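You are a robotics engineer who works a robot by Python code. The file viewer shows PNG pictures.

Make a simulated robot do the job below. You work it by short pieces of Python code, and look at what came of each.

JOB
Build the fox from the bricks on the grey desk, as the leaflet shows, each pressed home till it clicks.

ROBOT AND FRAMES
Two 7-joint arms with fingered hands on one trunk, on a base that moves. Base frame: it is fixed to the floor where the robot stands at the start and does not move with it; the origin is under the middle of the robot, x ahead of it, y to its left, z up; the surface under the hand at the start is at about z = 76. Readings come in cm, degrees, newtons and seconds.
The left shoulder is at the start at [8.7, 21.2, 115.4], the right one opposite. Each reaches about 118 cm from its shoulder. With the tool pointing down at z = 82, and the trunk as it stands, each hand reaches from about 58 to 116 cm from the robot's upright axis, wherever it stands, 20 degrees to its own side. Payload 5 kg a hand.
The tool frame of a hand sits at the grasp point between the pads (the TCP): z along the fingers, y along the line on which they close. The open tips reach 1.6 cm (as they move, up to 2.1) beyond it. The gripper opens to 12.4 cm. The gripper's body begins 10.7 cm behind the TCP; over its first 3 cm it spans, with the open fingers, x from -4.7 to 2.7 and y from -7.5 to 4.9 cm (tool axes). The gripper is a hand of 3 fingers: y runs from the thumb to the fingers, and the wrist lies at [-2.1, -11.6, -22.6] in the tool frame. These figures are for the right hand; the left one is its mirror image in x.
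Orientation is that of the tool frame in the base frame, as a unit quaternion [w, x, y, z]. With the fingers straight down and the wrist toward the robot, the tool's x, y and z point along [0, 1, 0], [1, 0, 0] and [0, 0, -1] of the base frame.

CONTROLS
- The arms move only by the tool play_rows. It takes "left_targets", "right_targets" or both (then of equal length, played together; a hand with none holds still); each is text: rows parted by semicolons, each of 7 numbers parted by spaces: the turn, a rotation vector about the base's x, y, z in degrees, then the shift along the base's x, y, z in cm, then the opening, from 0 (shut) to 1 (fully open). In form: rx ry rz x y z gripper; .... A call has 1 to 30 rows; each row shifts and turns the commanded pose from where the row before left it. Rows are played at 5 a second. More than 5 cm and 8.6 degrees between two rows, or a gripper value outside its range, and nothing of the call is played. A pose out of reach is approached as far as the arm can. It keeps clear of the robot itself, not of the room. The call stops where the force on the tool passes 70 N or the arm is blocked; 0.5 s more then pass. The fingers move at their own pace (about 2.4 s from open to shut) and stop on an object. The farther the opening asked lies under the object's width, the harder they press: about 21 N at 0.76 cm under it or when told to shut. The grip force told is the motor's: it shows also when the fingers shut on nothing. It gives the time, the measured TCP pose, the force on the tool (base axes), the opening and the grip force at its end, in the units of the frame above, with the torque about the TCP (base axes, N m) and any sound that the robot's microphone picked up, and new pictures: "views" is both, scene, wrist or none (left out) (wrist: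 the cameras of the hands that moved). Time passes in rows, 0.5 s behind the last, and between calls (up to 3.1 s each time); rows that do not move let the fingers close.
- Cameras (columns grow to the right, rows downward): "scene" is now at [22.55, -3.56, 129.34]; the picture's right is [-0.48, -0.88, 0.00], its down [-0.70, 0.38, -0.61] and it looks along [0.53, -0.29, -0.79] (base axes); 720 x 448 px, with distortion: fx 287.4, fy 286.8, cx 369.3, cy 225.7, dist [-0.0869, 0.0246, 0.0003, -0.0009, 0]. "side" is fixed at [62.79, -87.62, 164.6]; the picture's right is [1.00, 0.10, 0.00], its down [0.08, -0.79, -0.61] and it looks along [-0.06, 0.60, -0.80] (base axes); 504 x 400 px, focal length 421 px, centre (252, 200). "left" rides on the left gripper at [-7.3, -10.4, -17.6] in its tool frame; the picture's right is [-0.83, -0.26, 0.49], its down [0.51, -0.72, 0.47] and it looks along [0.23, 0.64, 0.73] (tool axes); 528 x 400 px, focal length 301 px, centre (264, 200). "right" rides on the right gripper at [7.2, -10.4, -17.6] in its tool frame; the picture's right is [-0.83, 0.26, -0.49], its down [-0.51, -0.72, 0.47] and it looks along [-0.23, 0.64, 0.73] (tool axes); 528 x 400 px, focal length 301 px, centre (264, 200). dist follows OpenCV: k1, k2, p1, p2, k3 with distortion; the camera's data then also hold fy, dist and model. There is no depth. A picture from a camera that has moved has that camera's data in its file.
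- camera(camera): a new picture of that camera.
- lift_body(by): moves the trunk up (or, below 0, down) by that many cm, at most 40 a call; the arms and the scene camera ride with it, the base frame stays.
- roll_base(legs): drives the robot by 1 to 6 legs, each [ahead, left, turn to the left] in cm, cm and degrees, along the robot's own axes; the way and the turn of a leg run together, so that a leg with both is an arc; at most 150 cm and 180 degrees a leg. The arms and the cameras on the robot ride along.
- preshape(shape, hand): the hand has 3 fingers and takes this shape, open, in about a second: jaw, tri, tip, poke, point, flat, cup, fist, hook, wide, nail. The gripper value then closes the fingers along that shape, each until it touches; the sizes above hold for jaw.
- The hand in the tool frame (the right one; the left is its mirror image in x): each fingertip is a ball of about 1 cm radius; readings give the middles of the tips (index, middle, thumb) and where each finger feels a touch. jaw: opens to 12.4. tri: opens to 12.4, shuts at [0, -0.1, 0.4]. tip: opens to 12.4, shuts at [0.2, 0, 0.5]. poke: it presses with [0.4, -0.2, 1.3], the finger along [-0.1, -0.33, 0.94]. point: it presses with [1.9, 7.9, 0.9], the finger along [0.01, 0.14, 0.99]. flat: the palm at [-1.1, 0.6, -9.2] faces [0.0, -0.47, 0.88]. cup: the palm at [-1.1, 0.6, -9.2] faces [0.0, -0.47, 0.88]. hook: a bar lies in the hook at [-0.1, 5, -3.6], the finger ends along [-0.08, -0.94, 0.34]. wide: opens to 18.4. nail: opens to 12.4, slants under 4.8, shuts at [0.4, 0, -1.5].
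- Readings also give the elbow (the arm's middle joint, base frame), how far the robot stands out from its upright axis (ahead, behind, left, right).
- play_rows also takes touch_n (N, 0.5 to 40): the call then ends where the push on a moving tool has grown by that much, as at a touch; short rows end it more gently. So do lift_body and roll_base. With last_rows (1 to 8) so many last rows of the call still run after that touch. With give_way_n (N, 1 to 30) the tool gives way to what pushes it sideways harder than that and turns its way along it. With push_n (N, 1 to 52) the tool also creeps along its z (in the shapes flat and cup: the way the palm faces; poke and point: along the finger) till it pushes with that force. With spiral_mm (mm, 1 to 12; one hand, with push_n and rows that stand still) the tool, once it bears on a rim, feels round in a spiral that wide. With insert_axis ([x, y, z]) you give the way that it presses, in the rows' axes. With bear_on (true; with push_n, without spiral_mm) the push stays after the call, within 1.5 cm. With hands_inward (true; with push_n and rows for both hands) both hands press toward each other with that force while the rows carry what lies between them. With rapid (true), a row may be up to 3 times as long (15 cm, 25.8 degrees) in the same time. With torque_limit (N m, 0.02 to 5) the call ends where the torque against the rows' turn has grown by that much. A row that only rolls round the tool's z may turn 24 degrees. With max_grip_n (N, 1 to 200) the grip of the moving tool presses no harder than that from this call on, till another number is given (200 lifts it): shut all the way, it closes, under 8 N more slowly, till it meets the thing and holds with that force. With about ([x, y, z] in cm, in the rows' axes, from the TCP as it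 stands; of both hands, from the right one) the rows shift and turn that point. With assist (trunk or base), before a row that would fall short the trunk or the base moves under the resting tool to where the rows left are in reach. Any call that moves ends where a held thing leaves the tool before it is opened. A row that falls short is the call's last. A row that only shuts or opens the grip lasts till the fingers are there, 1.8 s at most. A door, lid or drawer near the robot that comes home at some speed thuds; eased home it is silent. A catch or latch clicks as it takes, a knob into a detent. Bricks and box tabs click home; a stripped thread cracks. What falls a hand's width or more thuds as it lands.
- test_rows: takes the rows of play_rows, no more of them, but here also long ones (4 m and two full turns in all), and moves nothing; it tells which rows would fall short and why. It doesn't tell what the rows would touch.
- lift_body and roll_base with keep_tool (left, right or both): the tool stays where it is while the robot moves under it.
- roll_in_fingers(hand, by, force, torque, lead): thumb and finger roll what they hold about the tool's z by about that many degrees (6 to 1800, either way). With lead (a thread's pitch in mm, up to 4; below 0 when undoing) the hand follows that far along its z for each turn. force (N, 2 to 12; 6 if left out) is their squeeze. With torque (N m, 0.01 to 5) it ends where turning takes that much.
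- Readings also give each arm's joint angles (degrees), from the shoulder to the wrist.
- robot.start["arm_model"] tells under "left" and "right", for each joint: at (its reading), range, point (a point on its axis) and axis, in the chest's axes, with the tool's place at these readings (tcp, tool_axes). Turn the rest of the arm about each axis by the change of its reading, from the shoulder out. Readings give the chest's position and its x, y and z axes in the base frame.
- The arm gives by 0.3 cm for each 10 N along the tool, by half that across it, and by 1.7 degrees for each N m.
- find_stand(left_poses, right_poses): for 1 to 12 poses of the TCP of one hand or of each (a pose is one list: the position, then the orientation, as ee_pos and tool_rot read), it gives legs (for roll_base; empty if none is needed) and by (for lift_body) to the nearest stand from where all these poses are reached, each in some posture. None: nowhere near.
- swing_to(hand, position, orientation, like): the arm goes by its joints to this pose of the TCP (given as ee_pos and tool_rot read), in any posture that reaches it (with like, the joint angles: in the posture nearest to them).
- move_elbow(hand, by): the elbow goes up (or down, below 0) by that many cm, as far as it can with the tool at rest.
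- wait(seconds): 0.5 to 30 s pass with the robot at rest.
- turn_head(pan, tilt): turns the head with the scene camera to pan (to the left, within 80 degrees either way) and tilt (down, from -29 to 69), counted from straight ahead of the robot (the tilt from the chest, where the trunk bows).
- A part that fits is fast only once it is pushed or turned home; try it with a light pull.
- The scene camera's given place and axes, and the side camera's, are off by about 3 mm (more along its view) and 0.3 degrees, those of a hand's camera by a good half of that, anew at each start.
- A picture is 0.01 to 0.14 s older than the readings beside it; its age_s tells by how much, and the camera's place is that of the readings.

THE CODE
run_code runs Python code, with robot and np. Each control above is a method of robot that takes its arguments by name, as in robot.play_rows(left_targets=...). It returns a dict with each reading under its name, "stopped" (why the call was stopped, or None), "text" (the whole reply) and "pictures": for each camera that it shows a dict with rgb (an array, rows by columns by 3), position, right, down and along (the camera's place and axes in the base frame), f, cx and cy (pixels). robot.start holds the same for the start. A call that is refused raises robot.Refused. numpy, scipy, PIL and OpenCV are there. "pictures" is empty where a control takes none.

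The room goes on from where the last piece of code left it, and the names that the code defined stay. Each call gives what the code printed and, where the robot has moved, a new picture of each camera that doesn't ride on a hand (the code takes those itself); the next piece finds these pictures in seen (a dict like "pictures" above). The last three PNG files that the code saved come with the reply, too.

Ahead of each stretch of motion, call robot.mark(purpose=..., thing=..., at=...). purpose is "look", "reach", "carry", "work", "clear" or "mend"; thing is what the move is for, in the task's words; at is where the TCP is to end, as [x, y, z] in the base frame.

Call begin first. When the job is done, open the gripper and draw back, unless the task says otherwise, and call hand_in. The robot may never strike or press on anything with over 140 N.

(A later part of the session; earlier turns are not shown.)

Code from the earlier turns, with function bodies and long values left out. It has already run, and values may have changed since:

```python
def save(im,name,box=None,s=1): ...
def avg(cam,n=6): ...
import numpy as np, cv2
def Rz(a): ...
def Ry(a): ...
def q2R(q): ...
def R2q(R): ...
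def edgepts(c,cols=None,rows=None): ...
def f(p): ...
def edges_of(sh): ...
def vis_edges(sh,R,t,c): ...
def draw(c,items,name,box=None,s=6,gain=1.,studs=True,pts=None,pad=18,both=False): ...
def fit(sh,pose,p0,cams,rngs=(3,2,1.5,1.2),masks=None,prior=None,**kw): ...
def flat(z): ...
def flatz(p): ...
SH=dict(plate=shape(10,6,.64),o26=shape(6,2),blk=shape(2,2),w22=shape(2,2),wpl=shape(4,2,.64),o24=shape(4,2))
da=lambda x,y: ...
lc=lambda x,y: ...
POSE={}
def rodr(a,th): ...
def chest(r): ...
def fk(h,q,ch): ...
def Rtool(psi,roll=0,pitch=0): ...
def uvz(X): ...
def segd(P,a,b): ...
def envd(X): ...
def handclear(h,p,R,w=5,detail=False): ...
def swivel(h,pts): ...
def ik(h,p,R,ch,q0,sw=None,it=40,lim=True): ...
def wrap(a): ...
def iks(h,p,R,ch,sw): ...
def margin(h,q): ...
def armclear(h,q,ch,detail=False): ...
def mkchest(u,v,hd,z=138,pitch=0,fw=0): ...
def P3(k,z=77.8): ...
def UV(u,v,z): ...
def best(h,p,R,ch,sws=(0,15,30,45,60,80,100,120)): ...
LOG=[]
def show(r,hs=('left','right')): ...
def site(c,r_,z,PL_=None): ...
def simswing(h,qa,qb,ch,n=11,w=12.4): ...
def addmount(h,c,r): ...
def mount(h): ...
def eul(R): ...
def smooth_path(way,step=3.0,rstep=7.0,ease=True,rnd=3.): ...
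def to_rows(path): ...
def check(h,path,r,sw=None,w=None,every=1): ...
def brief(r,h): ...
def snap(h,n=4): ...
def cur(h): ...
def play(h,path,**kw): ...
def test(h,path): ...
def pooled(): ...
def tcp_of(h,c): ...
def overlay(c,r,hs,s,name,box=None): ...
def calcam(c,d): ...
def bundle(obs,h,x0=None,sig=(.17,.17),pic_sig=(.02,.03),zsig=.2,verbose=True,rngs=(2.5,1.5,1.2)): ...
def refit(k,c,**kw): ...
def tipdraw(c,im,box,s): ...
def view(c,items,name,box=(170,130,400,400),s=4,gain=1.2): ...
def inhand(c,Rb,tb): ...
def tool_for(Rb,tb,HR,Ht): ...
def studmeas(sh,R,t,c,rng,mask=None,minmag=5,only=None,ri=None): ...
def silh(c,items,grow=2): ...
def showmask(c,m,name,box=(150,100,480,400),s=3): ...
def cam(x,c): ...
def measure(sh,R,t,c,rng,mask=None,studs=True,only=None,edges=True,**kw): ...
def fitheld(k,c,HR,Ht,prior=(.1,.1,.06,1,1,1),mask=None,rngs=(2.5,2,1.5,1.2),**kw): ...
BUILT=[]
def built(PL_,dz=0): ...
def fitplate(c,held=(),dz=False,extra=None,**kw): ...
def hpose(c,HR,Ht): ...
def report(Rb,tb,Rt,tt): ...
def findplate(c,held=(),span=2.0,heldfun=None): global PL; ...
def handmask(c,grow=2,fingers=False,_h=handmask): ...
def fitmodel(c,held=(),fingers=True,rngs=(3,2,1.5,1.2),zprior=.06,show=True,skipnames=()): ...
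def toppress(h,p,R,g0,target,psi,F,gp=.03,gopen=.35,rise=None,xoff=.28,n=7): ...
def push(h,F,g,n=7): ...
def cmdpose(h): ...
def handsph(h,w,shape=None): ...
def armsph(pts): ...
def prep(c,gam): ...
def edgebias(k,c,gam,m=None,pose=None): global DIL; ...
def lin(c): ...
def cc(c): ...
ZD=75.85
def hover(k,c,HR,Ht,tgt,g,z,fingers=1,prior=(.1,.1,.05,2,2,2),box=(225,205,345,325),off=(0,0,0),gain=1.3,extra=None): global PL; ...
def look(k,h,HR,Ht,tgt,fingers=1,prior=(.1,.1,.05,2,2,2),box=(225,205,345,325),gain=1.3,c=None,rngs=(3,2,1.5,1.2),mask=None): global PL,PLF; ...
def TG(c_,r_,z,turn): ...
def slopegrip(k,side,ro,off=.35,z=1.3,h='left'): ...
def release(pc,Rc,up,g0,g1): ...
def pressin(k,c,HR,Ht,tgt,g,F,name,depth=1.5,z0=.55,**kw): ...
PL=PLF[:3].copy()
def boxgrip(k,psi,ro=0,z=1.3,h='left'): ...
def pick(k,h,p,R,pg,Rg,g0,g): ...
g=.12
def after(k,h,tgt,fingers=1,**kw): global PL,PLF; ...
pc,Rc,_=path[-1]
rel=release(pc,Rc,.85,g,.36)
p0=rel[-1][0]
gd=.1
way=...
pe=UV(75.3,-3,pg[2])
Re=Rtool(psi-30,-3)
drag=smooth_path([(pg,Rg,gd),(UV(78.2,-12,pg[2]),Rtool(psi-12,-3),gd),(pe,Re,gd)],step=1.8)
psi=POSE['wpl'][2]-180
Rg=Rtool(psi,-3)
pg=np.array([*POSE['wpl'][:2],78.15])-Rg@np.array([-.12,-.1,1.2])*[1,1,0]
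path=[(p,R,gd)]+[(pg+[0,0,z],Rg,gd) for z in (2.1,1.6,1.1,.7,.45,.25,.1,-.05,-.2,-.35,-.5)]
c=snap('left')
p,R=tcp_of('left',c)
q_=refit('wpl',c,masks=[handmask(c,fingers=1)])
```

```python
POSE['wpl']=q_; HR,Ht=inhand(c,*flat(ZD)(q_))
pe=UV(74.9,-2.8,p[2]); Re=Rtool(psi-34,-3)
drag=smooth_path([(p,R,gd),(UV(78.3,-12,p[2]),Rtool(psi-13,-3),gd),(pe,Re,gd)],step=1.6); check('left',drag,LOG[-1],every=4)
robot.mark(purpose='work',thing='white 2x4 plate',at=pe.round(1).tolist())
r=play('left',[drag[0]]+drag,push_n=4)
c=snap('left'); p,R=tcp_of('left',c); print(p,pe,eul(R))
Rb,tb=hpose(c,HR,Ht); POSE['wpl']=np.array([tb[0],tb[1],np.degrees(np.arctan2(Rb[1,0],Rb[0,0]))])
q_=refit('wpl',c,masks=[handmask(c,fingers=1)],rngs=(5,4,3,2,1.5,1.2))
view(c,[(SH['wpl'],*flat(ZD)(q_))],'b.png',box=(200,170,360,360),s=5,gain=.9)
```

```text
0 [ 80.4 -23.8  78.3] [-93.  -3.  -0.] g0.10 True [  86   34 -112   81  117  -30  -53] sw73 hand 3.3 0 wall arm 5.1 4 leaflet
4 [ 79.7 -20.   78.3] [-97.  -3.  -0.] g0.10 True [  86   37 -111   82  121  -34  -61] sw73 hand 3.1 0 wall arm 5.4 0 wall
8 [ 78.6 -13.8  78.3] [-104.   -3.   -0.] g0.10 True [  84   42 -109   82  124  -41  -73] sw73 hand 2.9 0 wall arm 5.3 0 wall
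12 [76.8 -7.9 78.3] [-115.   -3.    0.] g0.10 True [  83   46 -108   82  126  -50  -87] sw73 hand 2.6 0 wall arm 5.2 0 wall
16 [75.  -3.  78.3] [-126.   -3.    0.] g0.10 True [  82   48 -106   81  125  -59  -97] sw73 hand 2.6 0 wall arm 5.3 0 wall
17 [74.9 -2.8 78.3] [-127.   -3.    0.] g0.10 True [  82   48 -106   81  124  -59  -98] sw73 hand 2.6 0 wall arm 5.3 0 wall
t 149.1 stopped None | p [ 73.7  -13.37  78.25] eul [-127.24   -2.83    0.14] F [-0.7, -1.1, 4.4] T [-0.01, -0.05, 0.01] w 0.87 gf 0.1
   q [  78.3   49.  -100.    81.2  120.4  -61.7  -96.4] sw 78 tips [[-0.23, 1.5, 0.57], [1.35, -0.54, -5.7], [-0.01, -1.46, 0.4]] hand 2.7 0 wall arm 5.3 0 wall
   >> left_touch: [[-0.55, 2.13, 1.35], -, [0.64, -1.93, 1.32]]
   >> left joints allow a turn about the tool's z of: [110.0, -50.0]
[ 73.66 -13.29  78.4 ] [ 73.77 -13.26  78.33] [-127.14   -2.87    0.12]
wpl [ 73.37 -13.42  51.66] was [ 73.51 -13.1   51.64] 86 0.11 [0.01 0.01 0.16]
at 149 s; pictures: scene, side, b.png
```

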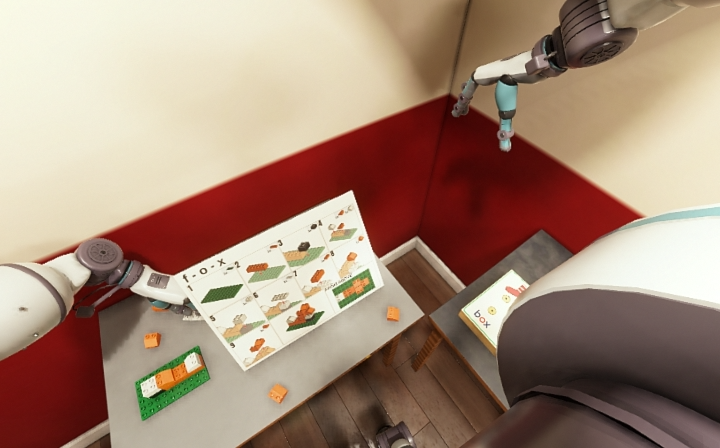

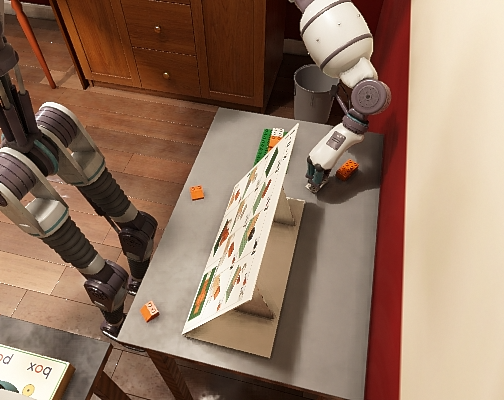

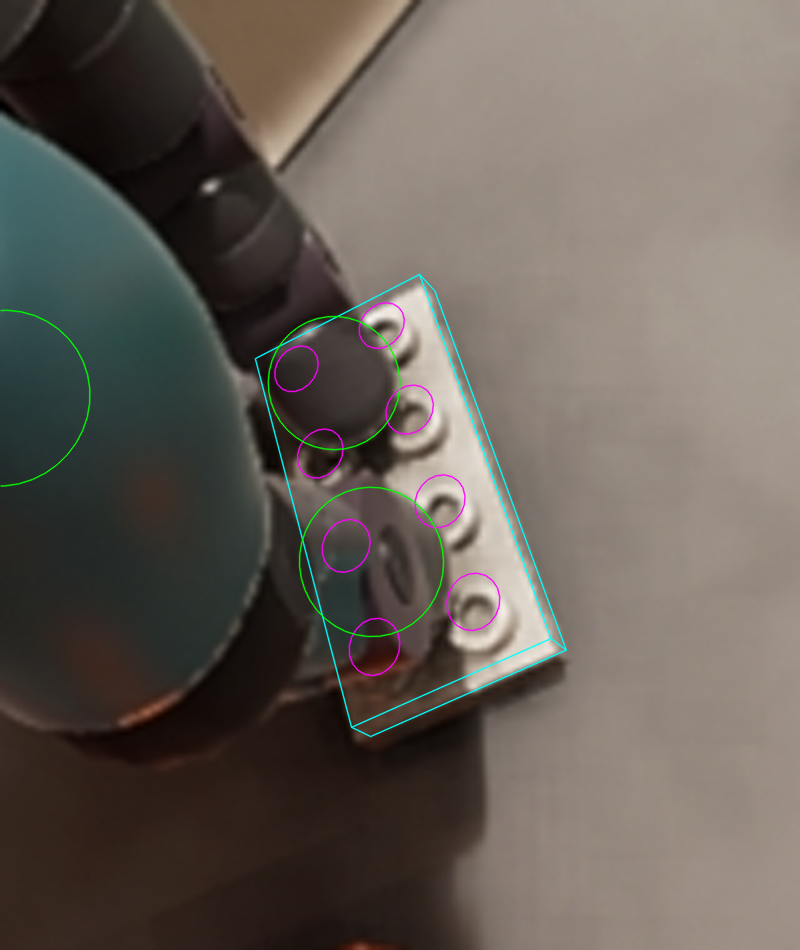

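```python
POSE['wpl']=np.array([73.45,-13.3,51.65]); psi=POSE['wpl'][2]-90; Rg=Rtool(psi,0); ph=np.array([*POSE['wpl'][:2],82.5])
p0=p-[0,0,.2]
way=[(p0,R,gd),(p0+[0,0,2],R,gd+.03),(ph,Rg,.34)]
path=smooth_path(way,step=2,rstep=8,rnd=2); check('left',path,LOG[-1],every=3)
robot.mark(purpose='reach',thing='white 2x4 plate',at=[73.4,-13.3,76.5])
r=play('left',path)
r=robot.preshape(shape='nail',hand='left'); brief(r,'left')
c=snap('left'); p,R=tcp_of('left',c); print(p,ph,eul(R))
q_=refit('wpl',c,masks=[handmask(c,fingers=1)],rngs=(4,3,2,2,1.5,1.2))
view(c,[(SH['wpl'],*flat(ZD)(q_))],'b.png',box=(200,170,400,380),s=5,gain=.9)
```

```text
0 [74.8 -2.8 78.2] [-127.   -3.    0.] g0.10 True [  78   49 -100   81  120  -62  -96] sw78 hand 2.7 0 wall arm 5.5 0 wall
3 [74.8 -2.8 80.3] [-121.   -3.    0.] g0.15 True [  80   52 -100   85  120  -58  -90] sw78 hand 3.8 0 wall arm 6.6 0 wall
6 [74.7 -2.9 81. ] [-98.  -2.   1.] g0.20 True [ 78  58 -99  93 114 -43 -67] sw78 hand 6.2 11 stand arm 11.1 0 wall
9 [74.7 -2.9 81.5] [-76.  -1.   1.] g0.25 True [ 76  62 -99 101  93 -30 -32] sw78 hand 7.2 11 stand arm 15.3 0 leaflet
12 [74.6 -2.9 82.1] [-53.  -0.   0.] g0.31 True [  76   64 -100  109   52  -29   23] sw78 hand 7.7 8 leaflet arm 13.6 0 leaflet
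15 [74.6 -2.9 82.5] [-38.   0.   0.] g0.34 True [  76   64 -101  113   33  -36   53] sw78 hand 5.2 8 leaflet arm 12.2 0 leaflet
t 152.6 stopped None | p [ 73.54 -13.38  82.5 ] eul [-38.15  -0.31  -0.11] F [-0.6, -0.8, -0.4] T [0.01, 0.01, -0.01] w 4.15 gf 0.1
   q [ 72.5  64.2 -96.5 112.5  33.8 -36.7  50.8] sw 80 tips [[-0.11, 3.14, 0.54], [1.37, -0.41, -5.69], [-0.01, -3.13, 0.37]] hand 5.2 8 leaflet arm 12.2 0 leaflet
   >> left joints allow a turn about the tool's z of: [20.0, -140.0]
t 153.5 stopped None | p [ 73.52 -13.35  82.46] eul [-38.3   -0.25  -0.26] F [0.0, 0.5, -0.3] T [0.01, -0.02, -0.02] w 11.95 gf 0.0
   q [ 72.5  64.2 -96.5 112.5  33.8 -36.6  50.7] sw 80 tips [[-0.1, 7.09, 0.32], [1.37, -0.41, -5.69], [0.03, -7.2, 0.24]] hand 5.2 8 leaflet arm 12.2 0 leaflet
[ 73.49 -13.25  82.52] [ 73.45 -13.3   82.5 ] [-38.12  -0.33  -0.22]
wpl [ 73.39 -13.22  49.24] was [ 73.45 -13.3   51.65] 163 0.16 [0.01 0.01 0.17]
at 154 s; pictures: scene, side, b.png
```

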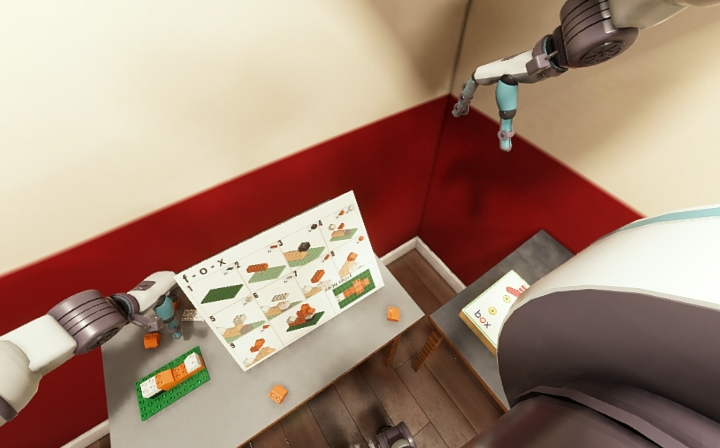

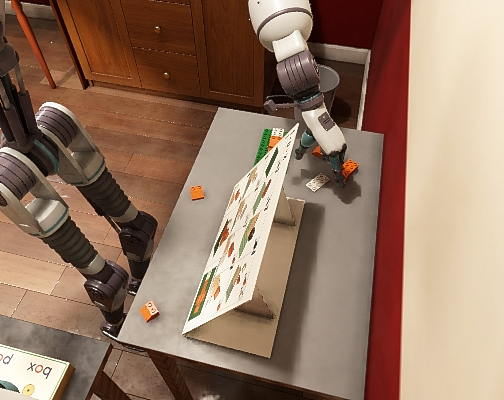

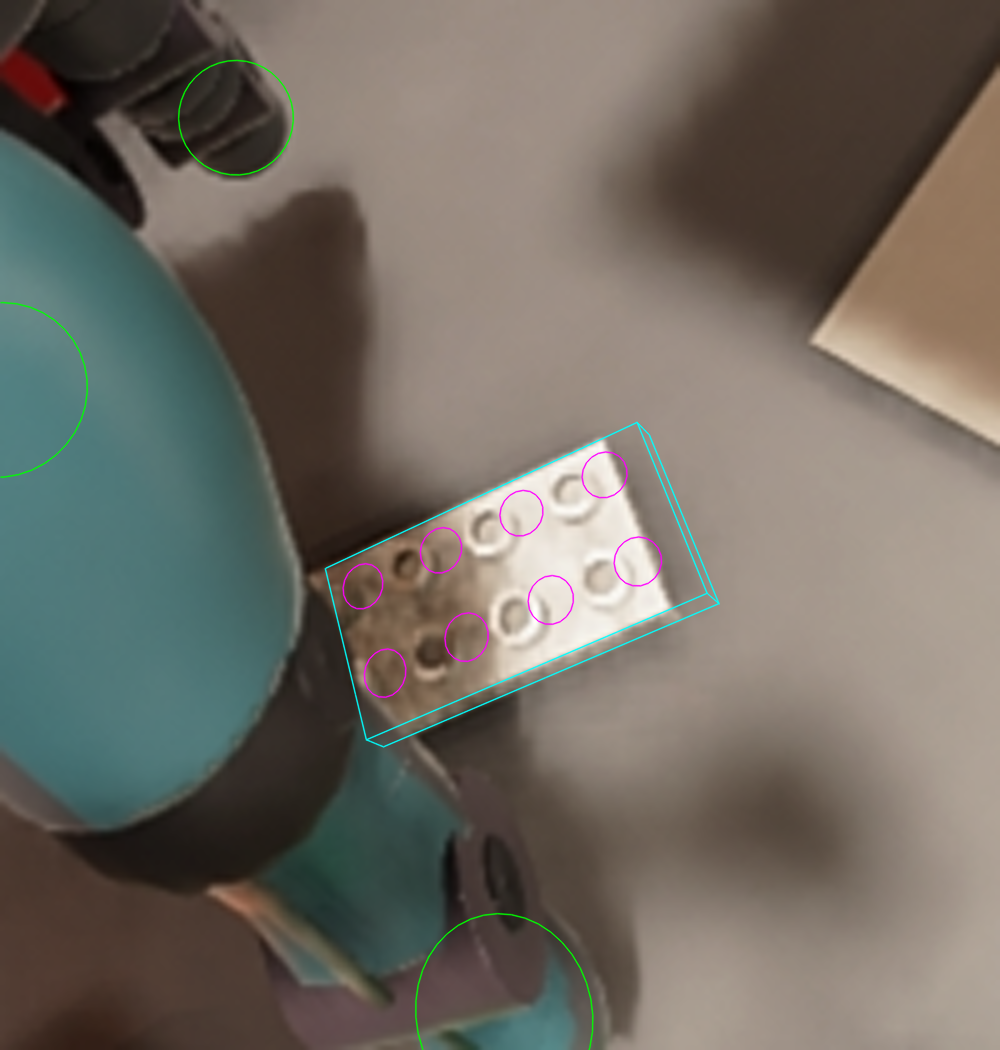

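```python
POSE['wpl']=q_+np.r_[Rz(q_[2])[:2,0]*.68,0]
q_=refit('wpl',c,masks=[handmask(c,fingers=1)],rngs=(3,2,2,1.5,1.2)); POSE['wpl']=q_
view(c,[(SH['wpl'],*flat(ZD)(q_))],'a.png',box=(230,220,380,350),s=5,gain=.9)
psi=q_[2]-90; Rg=Rtool(psi,0); ph=np.array([*q_[:2],79.6])
path=smooth_path([(p,R,1),(ph,Rg,.345)],step=2,rstep=8,rnd=1.5); path.append(path[-1])
r=play('left',path)
c=snap('left'); p,R=tcp_of('left',c); print(p,ph,eul(R))
q_=refit('wpl',c,masks=[handmask(c,fingers=1)],rngs=(3,2,2,1.5,1.2))
view(c,[(SH['wpl'],*flat(ZD)(q_))],'b.png',box=(190,150,380,350),s=5,gain=1)
save(avg('side')['rgb'],'c.png',(285,110,365,205),10)
```

```text
wpl [ 73.83 -12.72  49.27] was [ 73.83 -12.71  49.24] 180 0.14 [0.01 0.01 0.15]
t 156.3 stopped None | p [ 73.86 -12.75  79.58] eul [-40.71   0.16  -0.2 ] F [0.2, -0.5, -0.1] T [-0.02, -0.01, 0.01] w 4.29 gf 0.1
   q [ 72.   63.  -98.9 109.   33.1 -32.5  48.6] sw 78 tips [[-0.23, 3.09, -1.41], [1.3, -0.37, -5.62], [-0.26, -3.29, -1.62]] hand 5.2 8 leaflet arm 12.4 0 leaflet
   >> left joints allow a turn about the tool's z of: [20.0, -140.0]
[ 73.69 -12.75  79.56] [ 73.83 -12.72  79.6 ] [-40.87   0.24  -0.24]
wpl [ 73.69 -12.81  49.25] was [ 73.83 -12.72  49.27] 150 0.09 [0.01 0.01 0.18]
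at 156 s; pictures: scene, side, a.png, b.png, c.png
```

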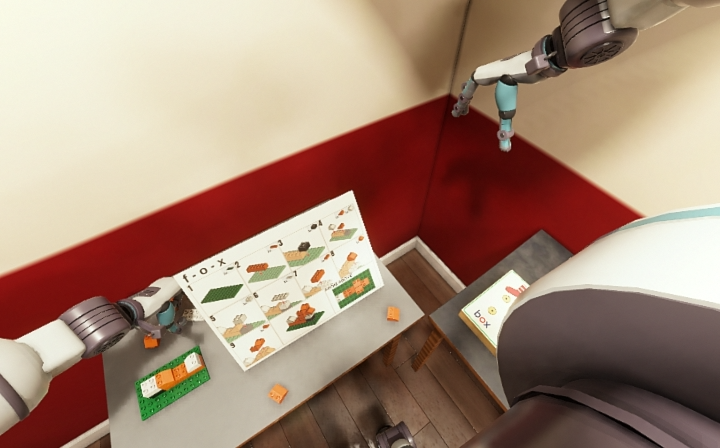

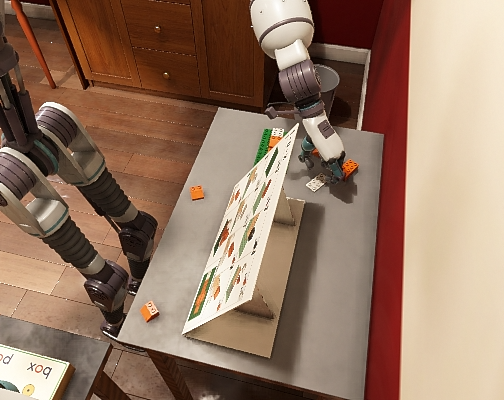

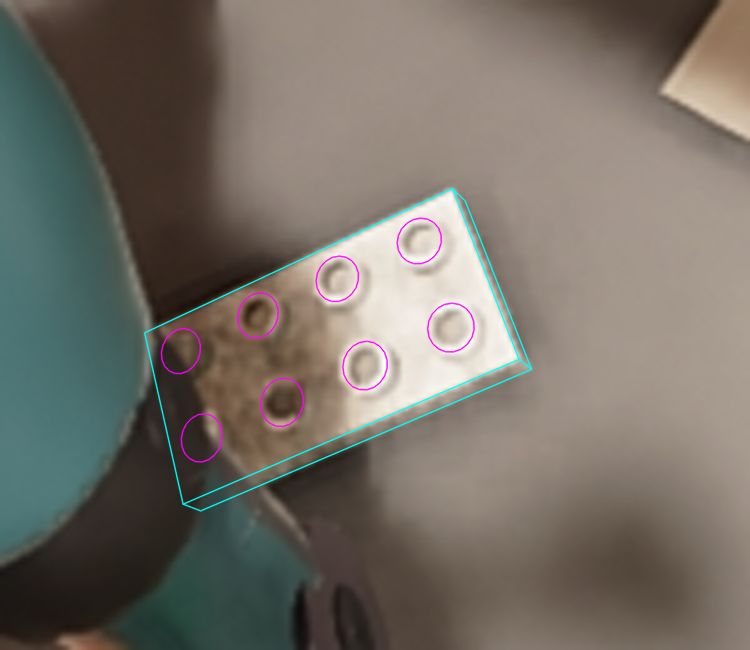

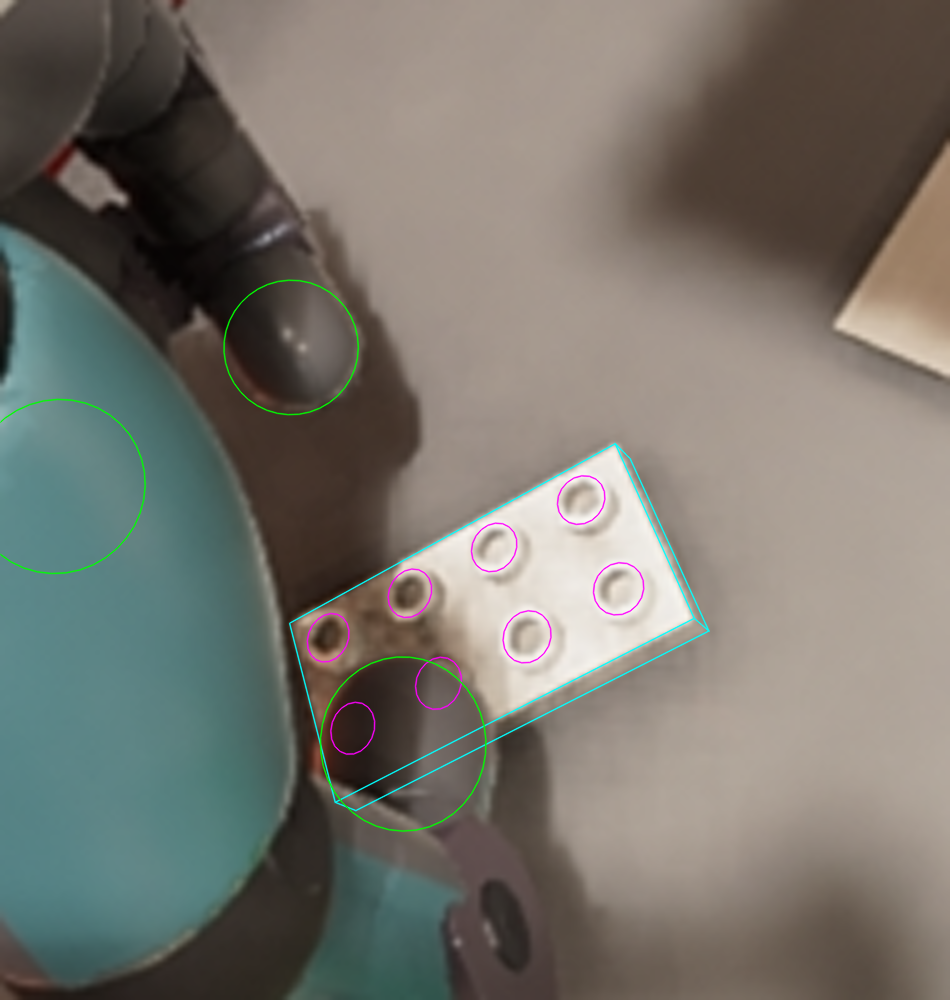

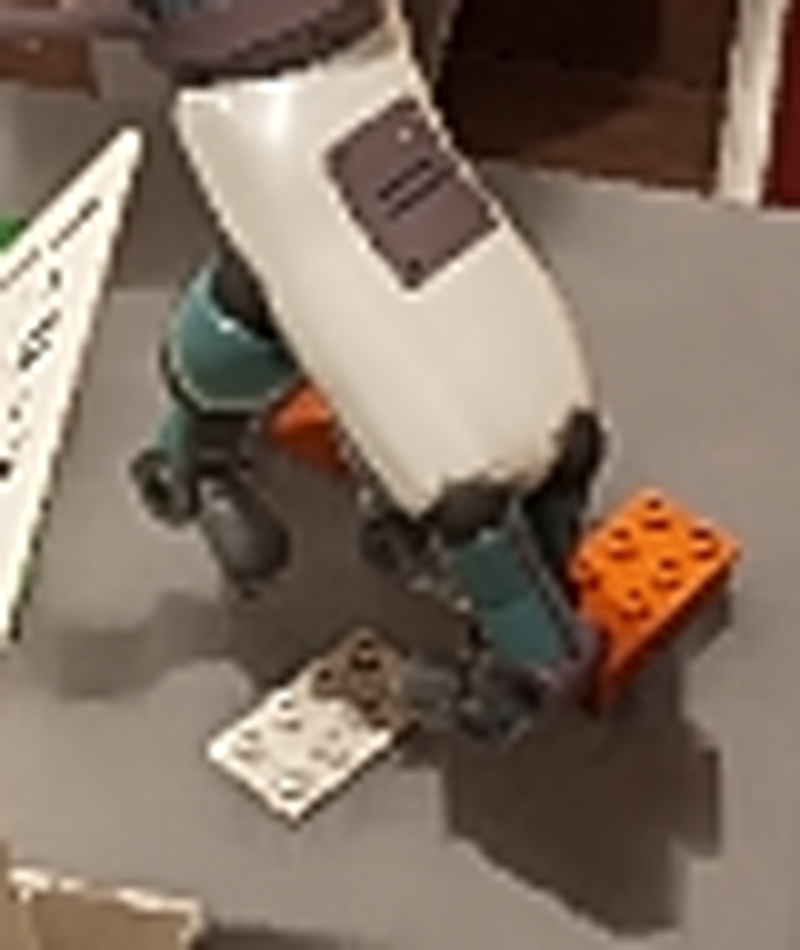

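```python
POSE['wpl']=q_; psi=q_[2]-90; Rg=Rtool(psi,0); gn=.345
pg=np.array([*q_[:2],75.6])-Rg@np.array([-.25,-.1,0])
path=[(p,R,gn)]+[(pg+[0,0,z],Rg,gn) for z in (3.5,3.0,2.5,2.0,1.5,1.0,.6,.35,.2,.05,-.1,-.25,-.4,-.55,-.7)]
r=play('left',path,touch_n=3)
c=snap('left'); p,R=tcp_of('left',c); print(p,pg,eul(R))
q_=refit('wpl',c,masks=[handmask(c,fingers=1)],rngs=(3,2,2,1.5,1.2))
view(c,[(SH['wpl'],*flat(ZD)(q_))],'b.png',box=(170,150,360,350),s=5,gain=1)
```

```text
t 159.4 stopped stopped in row 13 (left hand): the force on the tool changed by as much as was asked; the commanded pose now lies on the row's line, as far along as the tool got | p [ 74.13 -12.66  75.61] eul [-40.82  -0.26   0.25] F [-0.4, 0.4, 0.8] T [-0.01, -0.04, 0.04] w 4.24 gf 0.1
   q [ 68.6  60.6 -98.2 104.5  31.4 -29.8  49. ] sw 77 tips [[-0.3, 3.06, -1.5], [1.26, -0.39, -5.72], [-0.37, -3.17, -1.56]] hand 1.8 11 desk arm 12.2 0 leaflet
   >> left_touch: [[-0.79, 2.76, -0.33], -, -]
   >> left joints allow a turn about the tool's z of: [20.0, -150.0]
   >> stopped in row 13 (left hand): the force on the tool changed by as much as was asked; the commanded pose now lies on the row's line, as far along as the tool got
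[ 74.04 -12.79  75.61] [ 73.93 -12.69  75.6 ] [-40.72  -0.35   0.33]
wpl [ 73.8  -12.84  49.28] was [ 73.69 -12.81  49.25] 140 0.11 [0.01 0.01 0.19]
at 159 s; pictures: scene, side, b.png
```

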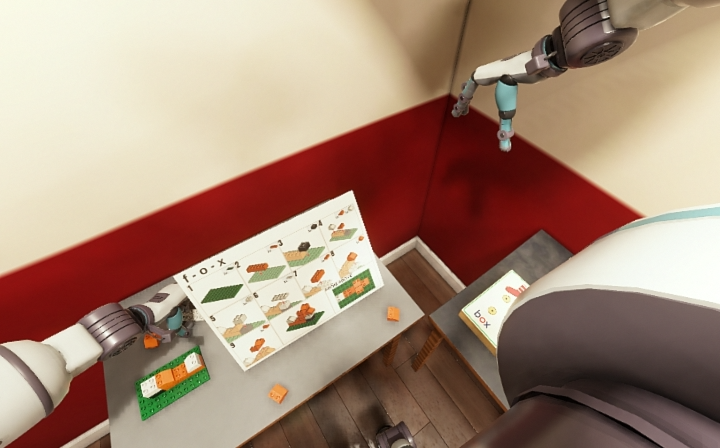

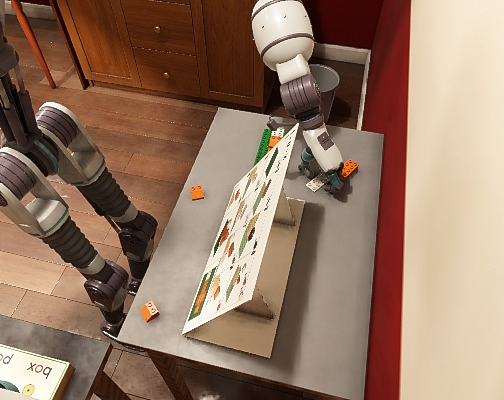

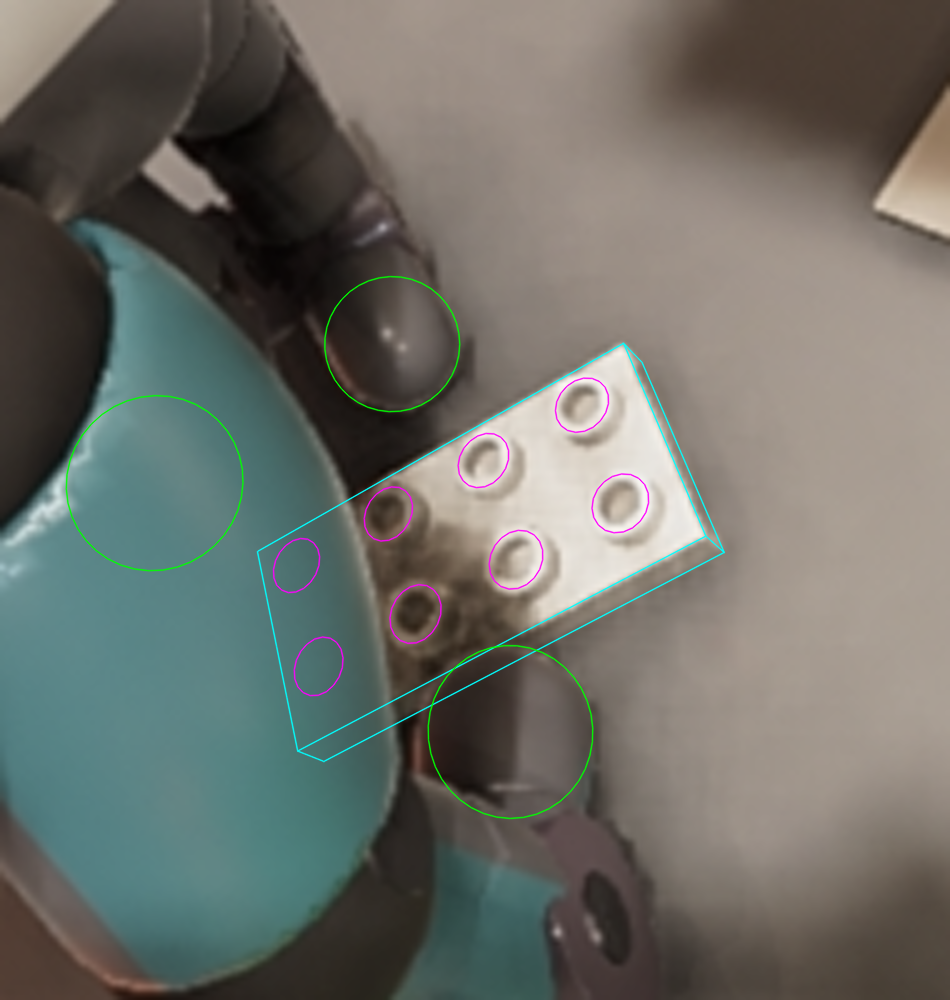

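```python
POSE['wpl']=q_
r=robot.play_rows(left_targets='0 0 0 0 0 0 0.345; 0 0 0 0 0 0 0.345; 0 0 0 0 0 0 0; 0 0 0 0 0 0 0',push_n=3,max_grip_n=5); brief(r,'left')
c=snap('left'); p,R=tcp_of('left',c); print(p,eul(R))
q_=refit('wpl',c,masks=[handmask(c,fingers=1)],rngs=(4,3,2,2,1.5,1.2)); HR,Ht=inhand(c,*flat(ZD)(q_)); print(Ht)
h1=fitheld('wpl',c,HR,Ht,prior=(.2,.2,.2,3,3,3),mask=handmask(c,fingers=1))
view(c,[(SH['wpl'],*flat(ZD)(q_))],'b.png',box=(190,180,340,330),s=7,gain=1.1)
```

```text
t 161.7 stopped None | p [ 73.91 -12.67  75.61] eul [-40.82  -0.26   0.25] F [-0.8, -0.2, 3.0] T [0.01, 0.04, 0.01] w 2.49 gf 4.8
   q [ 68.6  60.6 -98.2 104.5  31.4 -29.8  49. ] sw 77 tips [[-0.57, 2.18, -1.46], [1.27, -0.53, -6.6], [-0.27, -2.46, -1.64]] hand 1.8 11 desk arm 12.2 0 leaflet
   >> left_mean force: [0.19, -0.19, 2.49]
   >> left_touch: [[-0.31, 1.54, -0.75], -, [-0.1, -1.69, -0.86]]
   >> right_mean force: [0.05, -0.01, -0.1]
   >> left joints allow a turn about the tool's z of: [20.0, -150.0]
[ 73.9  -12.76  75.6 ] [-40.91  -0.29   0.32]
wpl [ 73.74 -12.85  48.78] was [ 73.8  -12.84  49.28] 108 0.11 [0.01 0.01 0.23]
[-0.17 -0.06 -0.25]
held wpl moved by [-0.013, 0.024, 0.036, 0.15, 0.316, -0.093] 107 0.11 sd [0.02 0.05 0.08 0.5  0.71 0.38]
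at 162 s; pictures: scene, side, b.png
```

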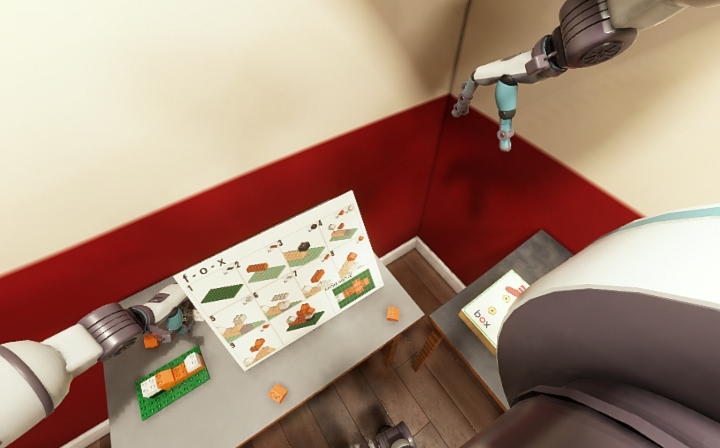

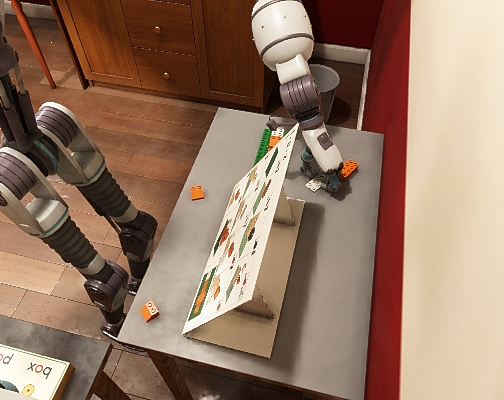

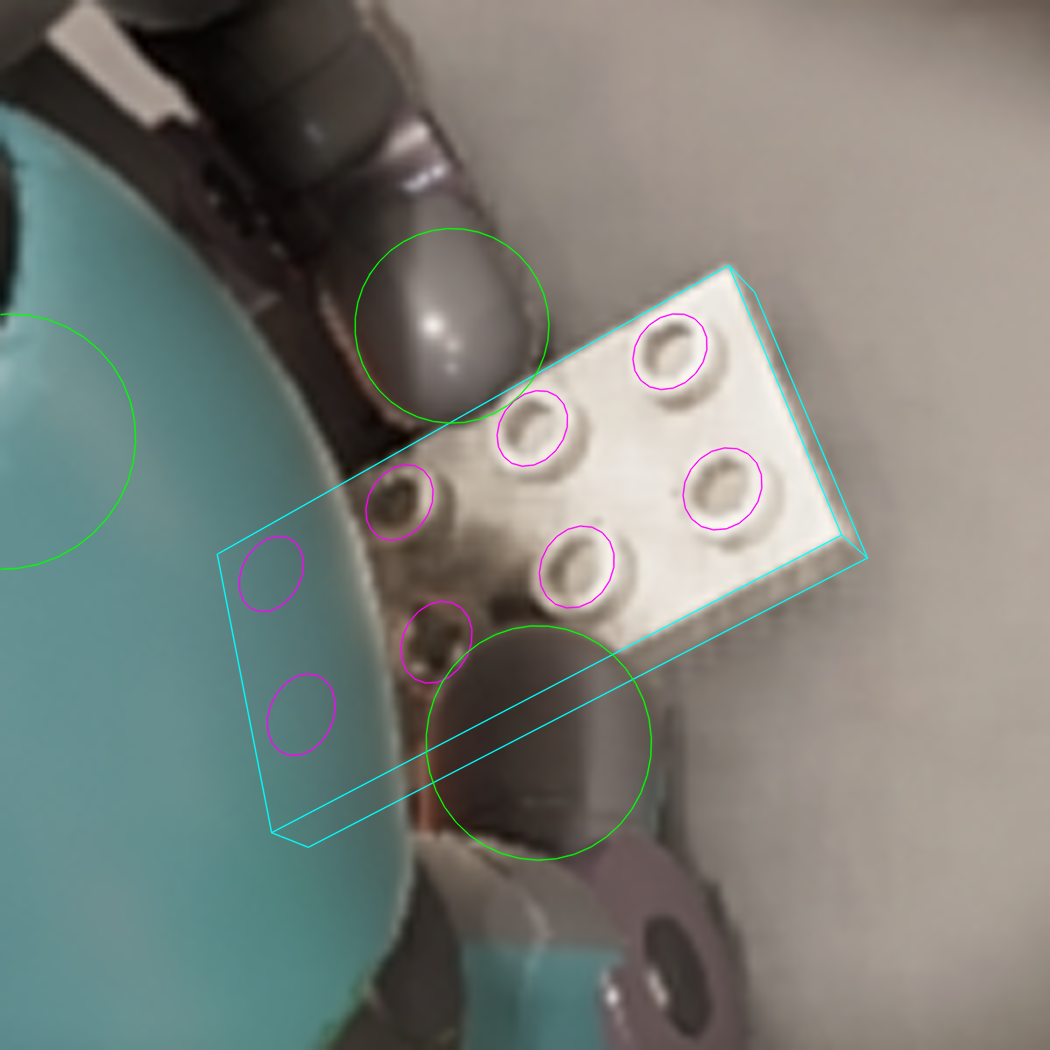

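```python
tgt=TG(6.5,2.5,3.84,0); Rt,tt=tgt(np.r_[PL,ZD]); pF,RF=tool_for(Rt,tt,HR,Ht); print(uvz(pF),eul(RF))
robot.mark(purpose='carry',thing='white 2x4 plate',at=pF.round(1).tolist())
r=robot.play_rows(left_targets='0 0 0 0 0 0.4 0; 0 0 0 0 0 0.6 0; 0 0 0 0 0 0.6 0'); brief(r,'left')
c=snap('left'); p,R=tcp_of('left',c); print(p,eul(R))
h1=fitheld('wpl',c,HR,Ht,prior=(.2,.2,.2,5,5,5),mask=handmask(c,fingers=1),rngs=(4,3,2,1.5,1.2))
view(c,[(SH['wpl'],*hpose(c,*h1[:2]))],'b.png',box=(190,180,340,330),s=7,gain=1.1)
```

```text
[61.1  10.22 80.08] [-6.53 -0.29  0.32]
t 162.9 stopped None | p [ 74.14 -12.7   77.11] eul [-40.82  -0.26   0.25] F [-0.3, 0.0, 0.2] T [-0.01, 0.01, -0.01] w 2.31 gf 5.4
   q [ 69.7  61.6 -98.1 106.   32.9 -30.8  48.1] sw 77 tips [[-0.52, 2.1, -1.41], [1.27, -0.24, -6.96], [-0.27, -2.46, -1.64]] hand 3.3 11 desk arm 12.4 0 leaflet
   >> left_touch: [[0.08, 1.37, -0.62], -, [0.15, -1.66, -0.55]]
   >> left joints allow a turn about the tool's z of: [20.0, -150.0]
[ 73.95 -12.64  77.06] [-40.76  -0.27   0.38]
held wpl moved by [-0.031, -0.184, -0.258, 10.316, -8.872, 0.917] 116 0.17 sd [0.02 0.06 0.1  0.58 0.5  0.31]
at 163 s; pictures: scene, side, b.png
```

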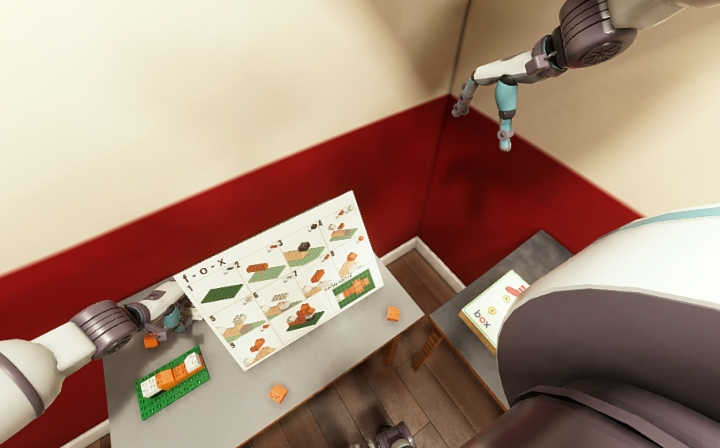

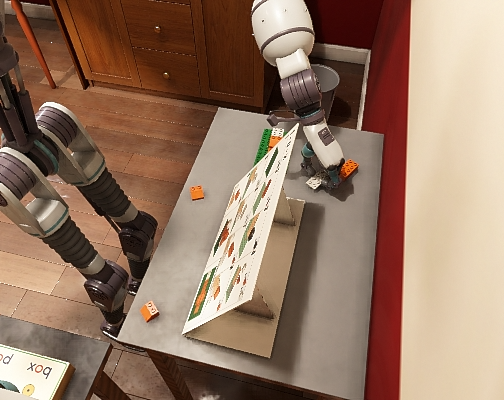

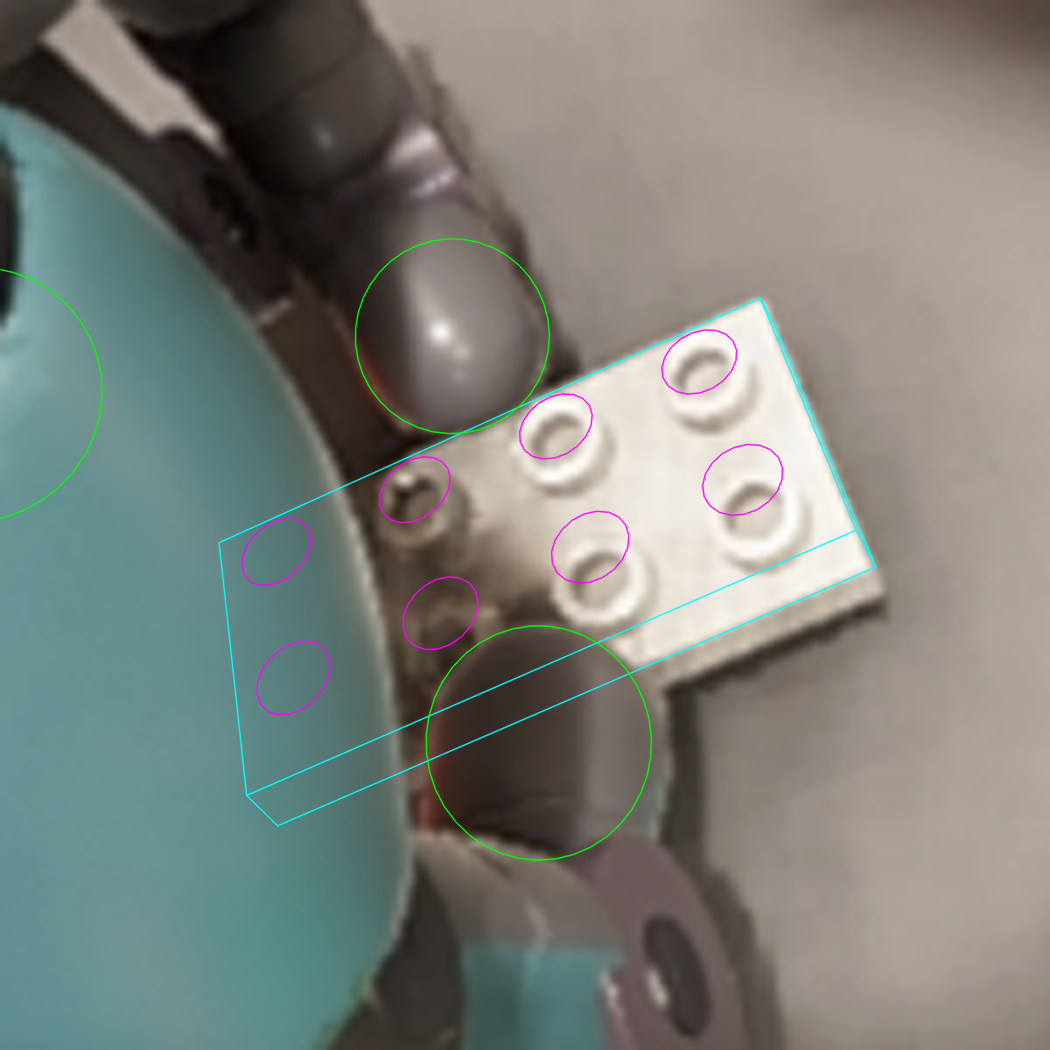

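```python
import inspect
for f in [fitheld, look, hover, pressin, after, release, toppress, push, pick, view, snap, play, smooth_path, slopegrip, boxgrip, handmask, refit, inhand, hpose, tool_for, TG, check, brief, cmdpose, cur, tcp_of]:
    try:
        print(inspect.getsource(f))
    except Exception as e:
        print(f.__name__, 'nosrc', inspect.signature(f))
c=snap('left')
from PIL import Image
Image.fromarray(c['rgb']).resize((1584,1200),Image.LANCZOS).save('a.png')
```

```text
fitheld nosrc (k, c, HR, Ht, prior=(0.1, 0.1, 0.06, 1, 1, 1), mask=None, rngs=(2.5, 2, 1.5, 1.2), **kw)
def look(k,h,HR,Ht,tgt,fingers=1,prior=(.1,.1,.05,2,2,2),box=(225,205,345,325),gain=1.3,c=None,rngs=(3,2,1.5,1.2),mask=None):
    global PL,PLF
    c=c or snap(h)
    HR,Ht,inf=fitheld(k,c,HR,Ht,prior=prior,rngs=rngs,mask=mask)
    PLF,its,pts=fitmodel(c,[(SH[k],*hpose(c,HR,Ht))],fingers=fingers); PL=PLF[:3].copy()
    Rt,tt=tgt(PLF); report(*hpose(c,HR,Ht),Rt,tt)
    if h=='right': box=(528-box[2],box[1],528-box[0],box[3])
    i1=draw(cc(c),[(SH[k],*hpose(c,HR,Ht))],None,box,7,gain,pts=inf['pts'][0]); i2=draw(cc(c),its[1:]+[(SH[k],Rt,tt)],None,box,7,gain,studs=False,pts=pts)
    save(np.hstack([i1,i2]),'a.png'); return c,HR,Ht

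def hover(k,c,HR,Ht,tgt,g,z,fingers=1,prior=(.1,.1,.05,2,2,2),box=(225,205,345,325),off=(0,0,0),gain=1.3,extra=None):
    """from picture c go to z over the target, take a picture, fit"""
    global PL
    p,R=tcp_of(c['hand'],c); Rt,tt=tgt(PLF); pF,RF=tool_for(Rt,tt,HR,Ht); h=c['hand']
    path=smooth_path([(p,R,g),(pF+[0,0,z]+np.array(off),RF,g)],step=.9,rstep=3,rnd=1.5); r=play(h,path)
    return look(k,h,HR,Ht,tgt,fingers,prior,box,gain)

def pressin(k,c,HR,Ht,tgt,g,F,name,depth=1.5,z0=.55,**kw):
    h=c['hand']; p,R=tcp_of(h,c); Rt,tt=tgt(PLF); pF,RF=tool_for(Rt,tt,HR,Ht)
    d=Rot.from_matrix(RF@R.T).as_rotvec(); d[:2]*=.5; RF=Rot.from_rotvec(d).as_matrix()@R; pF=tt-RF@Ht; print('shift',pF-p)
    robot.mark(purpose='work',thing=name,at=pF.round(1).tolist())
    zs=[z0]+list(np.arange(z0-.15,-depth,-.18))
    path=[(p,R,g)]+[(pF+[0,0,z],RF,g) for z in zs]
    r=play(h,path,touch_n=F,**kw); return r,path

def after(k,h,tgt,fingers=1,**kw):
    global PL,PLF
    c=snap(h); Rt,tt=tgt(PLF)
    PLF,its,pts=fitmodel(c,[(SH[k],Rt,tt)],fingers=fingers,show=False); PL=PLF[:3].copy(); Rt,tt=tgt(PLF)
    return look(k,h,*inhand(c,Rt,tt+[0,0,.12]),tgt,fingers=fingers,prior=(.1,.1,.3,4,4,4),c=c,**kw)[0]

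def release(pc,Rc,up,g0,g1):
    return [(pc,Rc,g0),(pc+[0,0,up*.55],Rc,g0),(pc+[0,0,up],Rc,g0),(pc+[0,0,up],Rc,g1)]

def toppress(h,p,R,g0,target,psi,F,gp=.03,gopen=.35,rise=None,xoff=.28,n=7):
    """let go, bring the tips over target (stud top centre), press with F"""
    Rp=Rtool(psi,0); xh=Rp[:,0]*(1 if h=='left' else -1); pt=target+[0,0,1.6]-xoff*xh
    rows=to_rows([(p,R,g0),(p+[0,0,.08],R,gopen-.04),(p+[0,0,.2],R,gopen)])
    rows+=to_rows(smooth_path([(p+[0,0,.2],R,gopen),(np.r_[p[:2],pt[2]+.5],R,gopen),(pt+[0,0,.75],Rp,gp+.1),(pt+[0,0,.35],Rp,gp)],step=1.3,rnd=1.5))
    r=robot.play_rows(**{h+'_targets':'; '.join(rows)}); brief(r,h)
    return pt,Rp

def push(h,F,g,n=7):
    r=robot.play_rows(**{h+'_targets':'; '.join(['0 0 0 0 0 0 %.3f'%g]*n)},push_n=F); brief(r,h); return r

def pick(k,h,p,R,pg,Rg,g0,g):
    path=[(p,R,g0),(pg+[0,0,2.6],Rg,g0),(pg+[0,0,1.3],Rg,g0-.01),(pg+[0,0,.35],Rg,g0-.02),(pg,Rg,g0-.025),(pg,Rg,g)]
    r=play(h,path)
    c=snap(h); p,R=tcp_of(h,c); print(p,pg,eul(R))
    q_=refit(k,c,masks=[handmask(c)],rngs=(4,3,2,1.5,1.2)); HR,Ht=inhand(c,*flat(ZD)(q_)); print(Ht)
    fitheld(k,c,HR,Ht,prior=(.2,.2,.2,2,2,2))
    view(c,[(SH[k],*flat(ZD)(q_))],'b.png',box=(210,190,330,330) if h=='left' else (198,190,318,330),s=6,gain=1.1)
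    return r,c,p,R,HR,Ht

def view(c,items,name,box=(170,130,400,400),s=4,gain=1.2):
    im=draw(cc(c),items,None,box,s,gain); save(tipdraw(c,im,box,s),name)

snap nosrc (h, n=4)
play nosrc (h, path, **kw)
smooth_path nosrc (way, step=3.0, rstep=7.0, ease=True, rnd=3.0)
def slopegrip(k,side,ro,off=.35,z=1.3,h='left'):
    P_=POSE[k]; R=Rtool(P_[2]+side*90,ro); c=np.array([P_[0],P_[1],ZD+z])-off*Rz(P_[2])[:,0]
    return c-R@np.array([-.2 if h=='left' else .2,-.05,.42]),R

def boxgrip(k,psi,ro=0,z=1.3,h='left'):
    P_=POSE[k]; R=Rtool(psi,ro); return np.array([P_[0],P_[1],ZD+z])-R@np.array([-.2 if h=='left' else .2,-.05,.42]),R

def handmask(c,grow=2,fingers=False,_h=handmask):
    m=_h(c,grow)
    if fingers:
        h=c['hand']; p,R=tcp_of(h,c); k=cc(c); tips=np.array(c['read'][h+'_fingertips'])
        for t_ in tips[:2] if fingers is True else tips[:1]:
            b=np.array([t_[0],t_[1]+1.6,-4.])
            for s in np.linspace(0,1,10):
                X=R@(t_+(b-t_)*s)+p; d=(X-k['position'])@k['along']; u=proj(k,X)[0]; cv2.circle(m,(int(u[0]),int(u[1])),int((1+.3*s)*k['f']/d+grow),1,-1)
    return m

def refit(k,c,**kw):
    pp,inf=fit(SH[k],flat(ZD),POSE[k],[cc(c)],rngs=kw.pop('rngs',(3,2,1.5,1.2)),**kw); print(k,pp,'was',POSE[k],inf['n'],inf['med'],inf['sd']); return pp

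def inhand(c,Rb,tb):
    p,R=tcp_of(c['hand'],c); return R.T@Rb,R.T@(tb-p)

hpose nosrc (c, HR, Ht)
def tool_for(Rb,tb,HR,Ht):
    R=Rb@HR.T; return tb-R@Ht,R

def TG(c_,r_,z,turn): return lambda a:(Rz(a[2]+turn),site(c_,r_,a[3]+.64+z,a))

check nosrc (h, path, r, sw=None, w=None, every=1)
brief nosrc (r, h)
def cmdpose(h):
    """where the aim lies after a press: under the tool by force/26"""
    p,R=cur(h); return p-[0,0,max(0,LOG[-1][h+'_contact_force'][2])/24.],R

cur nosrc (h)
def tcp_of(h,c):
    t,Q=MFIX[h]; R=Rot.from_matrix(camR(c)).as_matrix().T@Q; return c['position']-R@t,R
at 163 s; pictures: a.png
```

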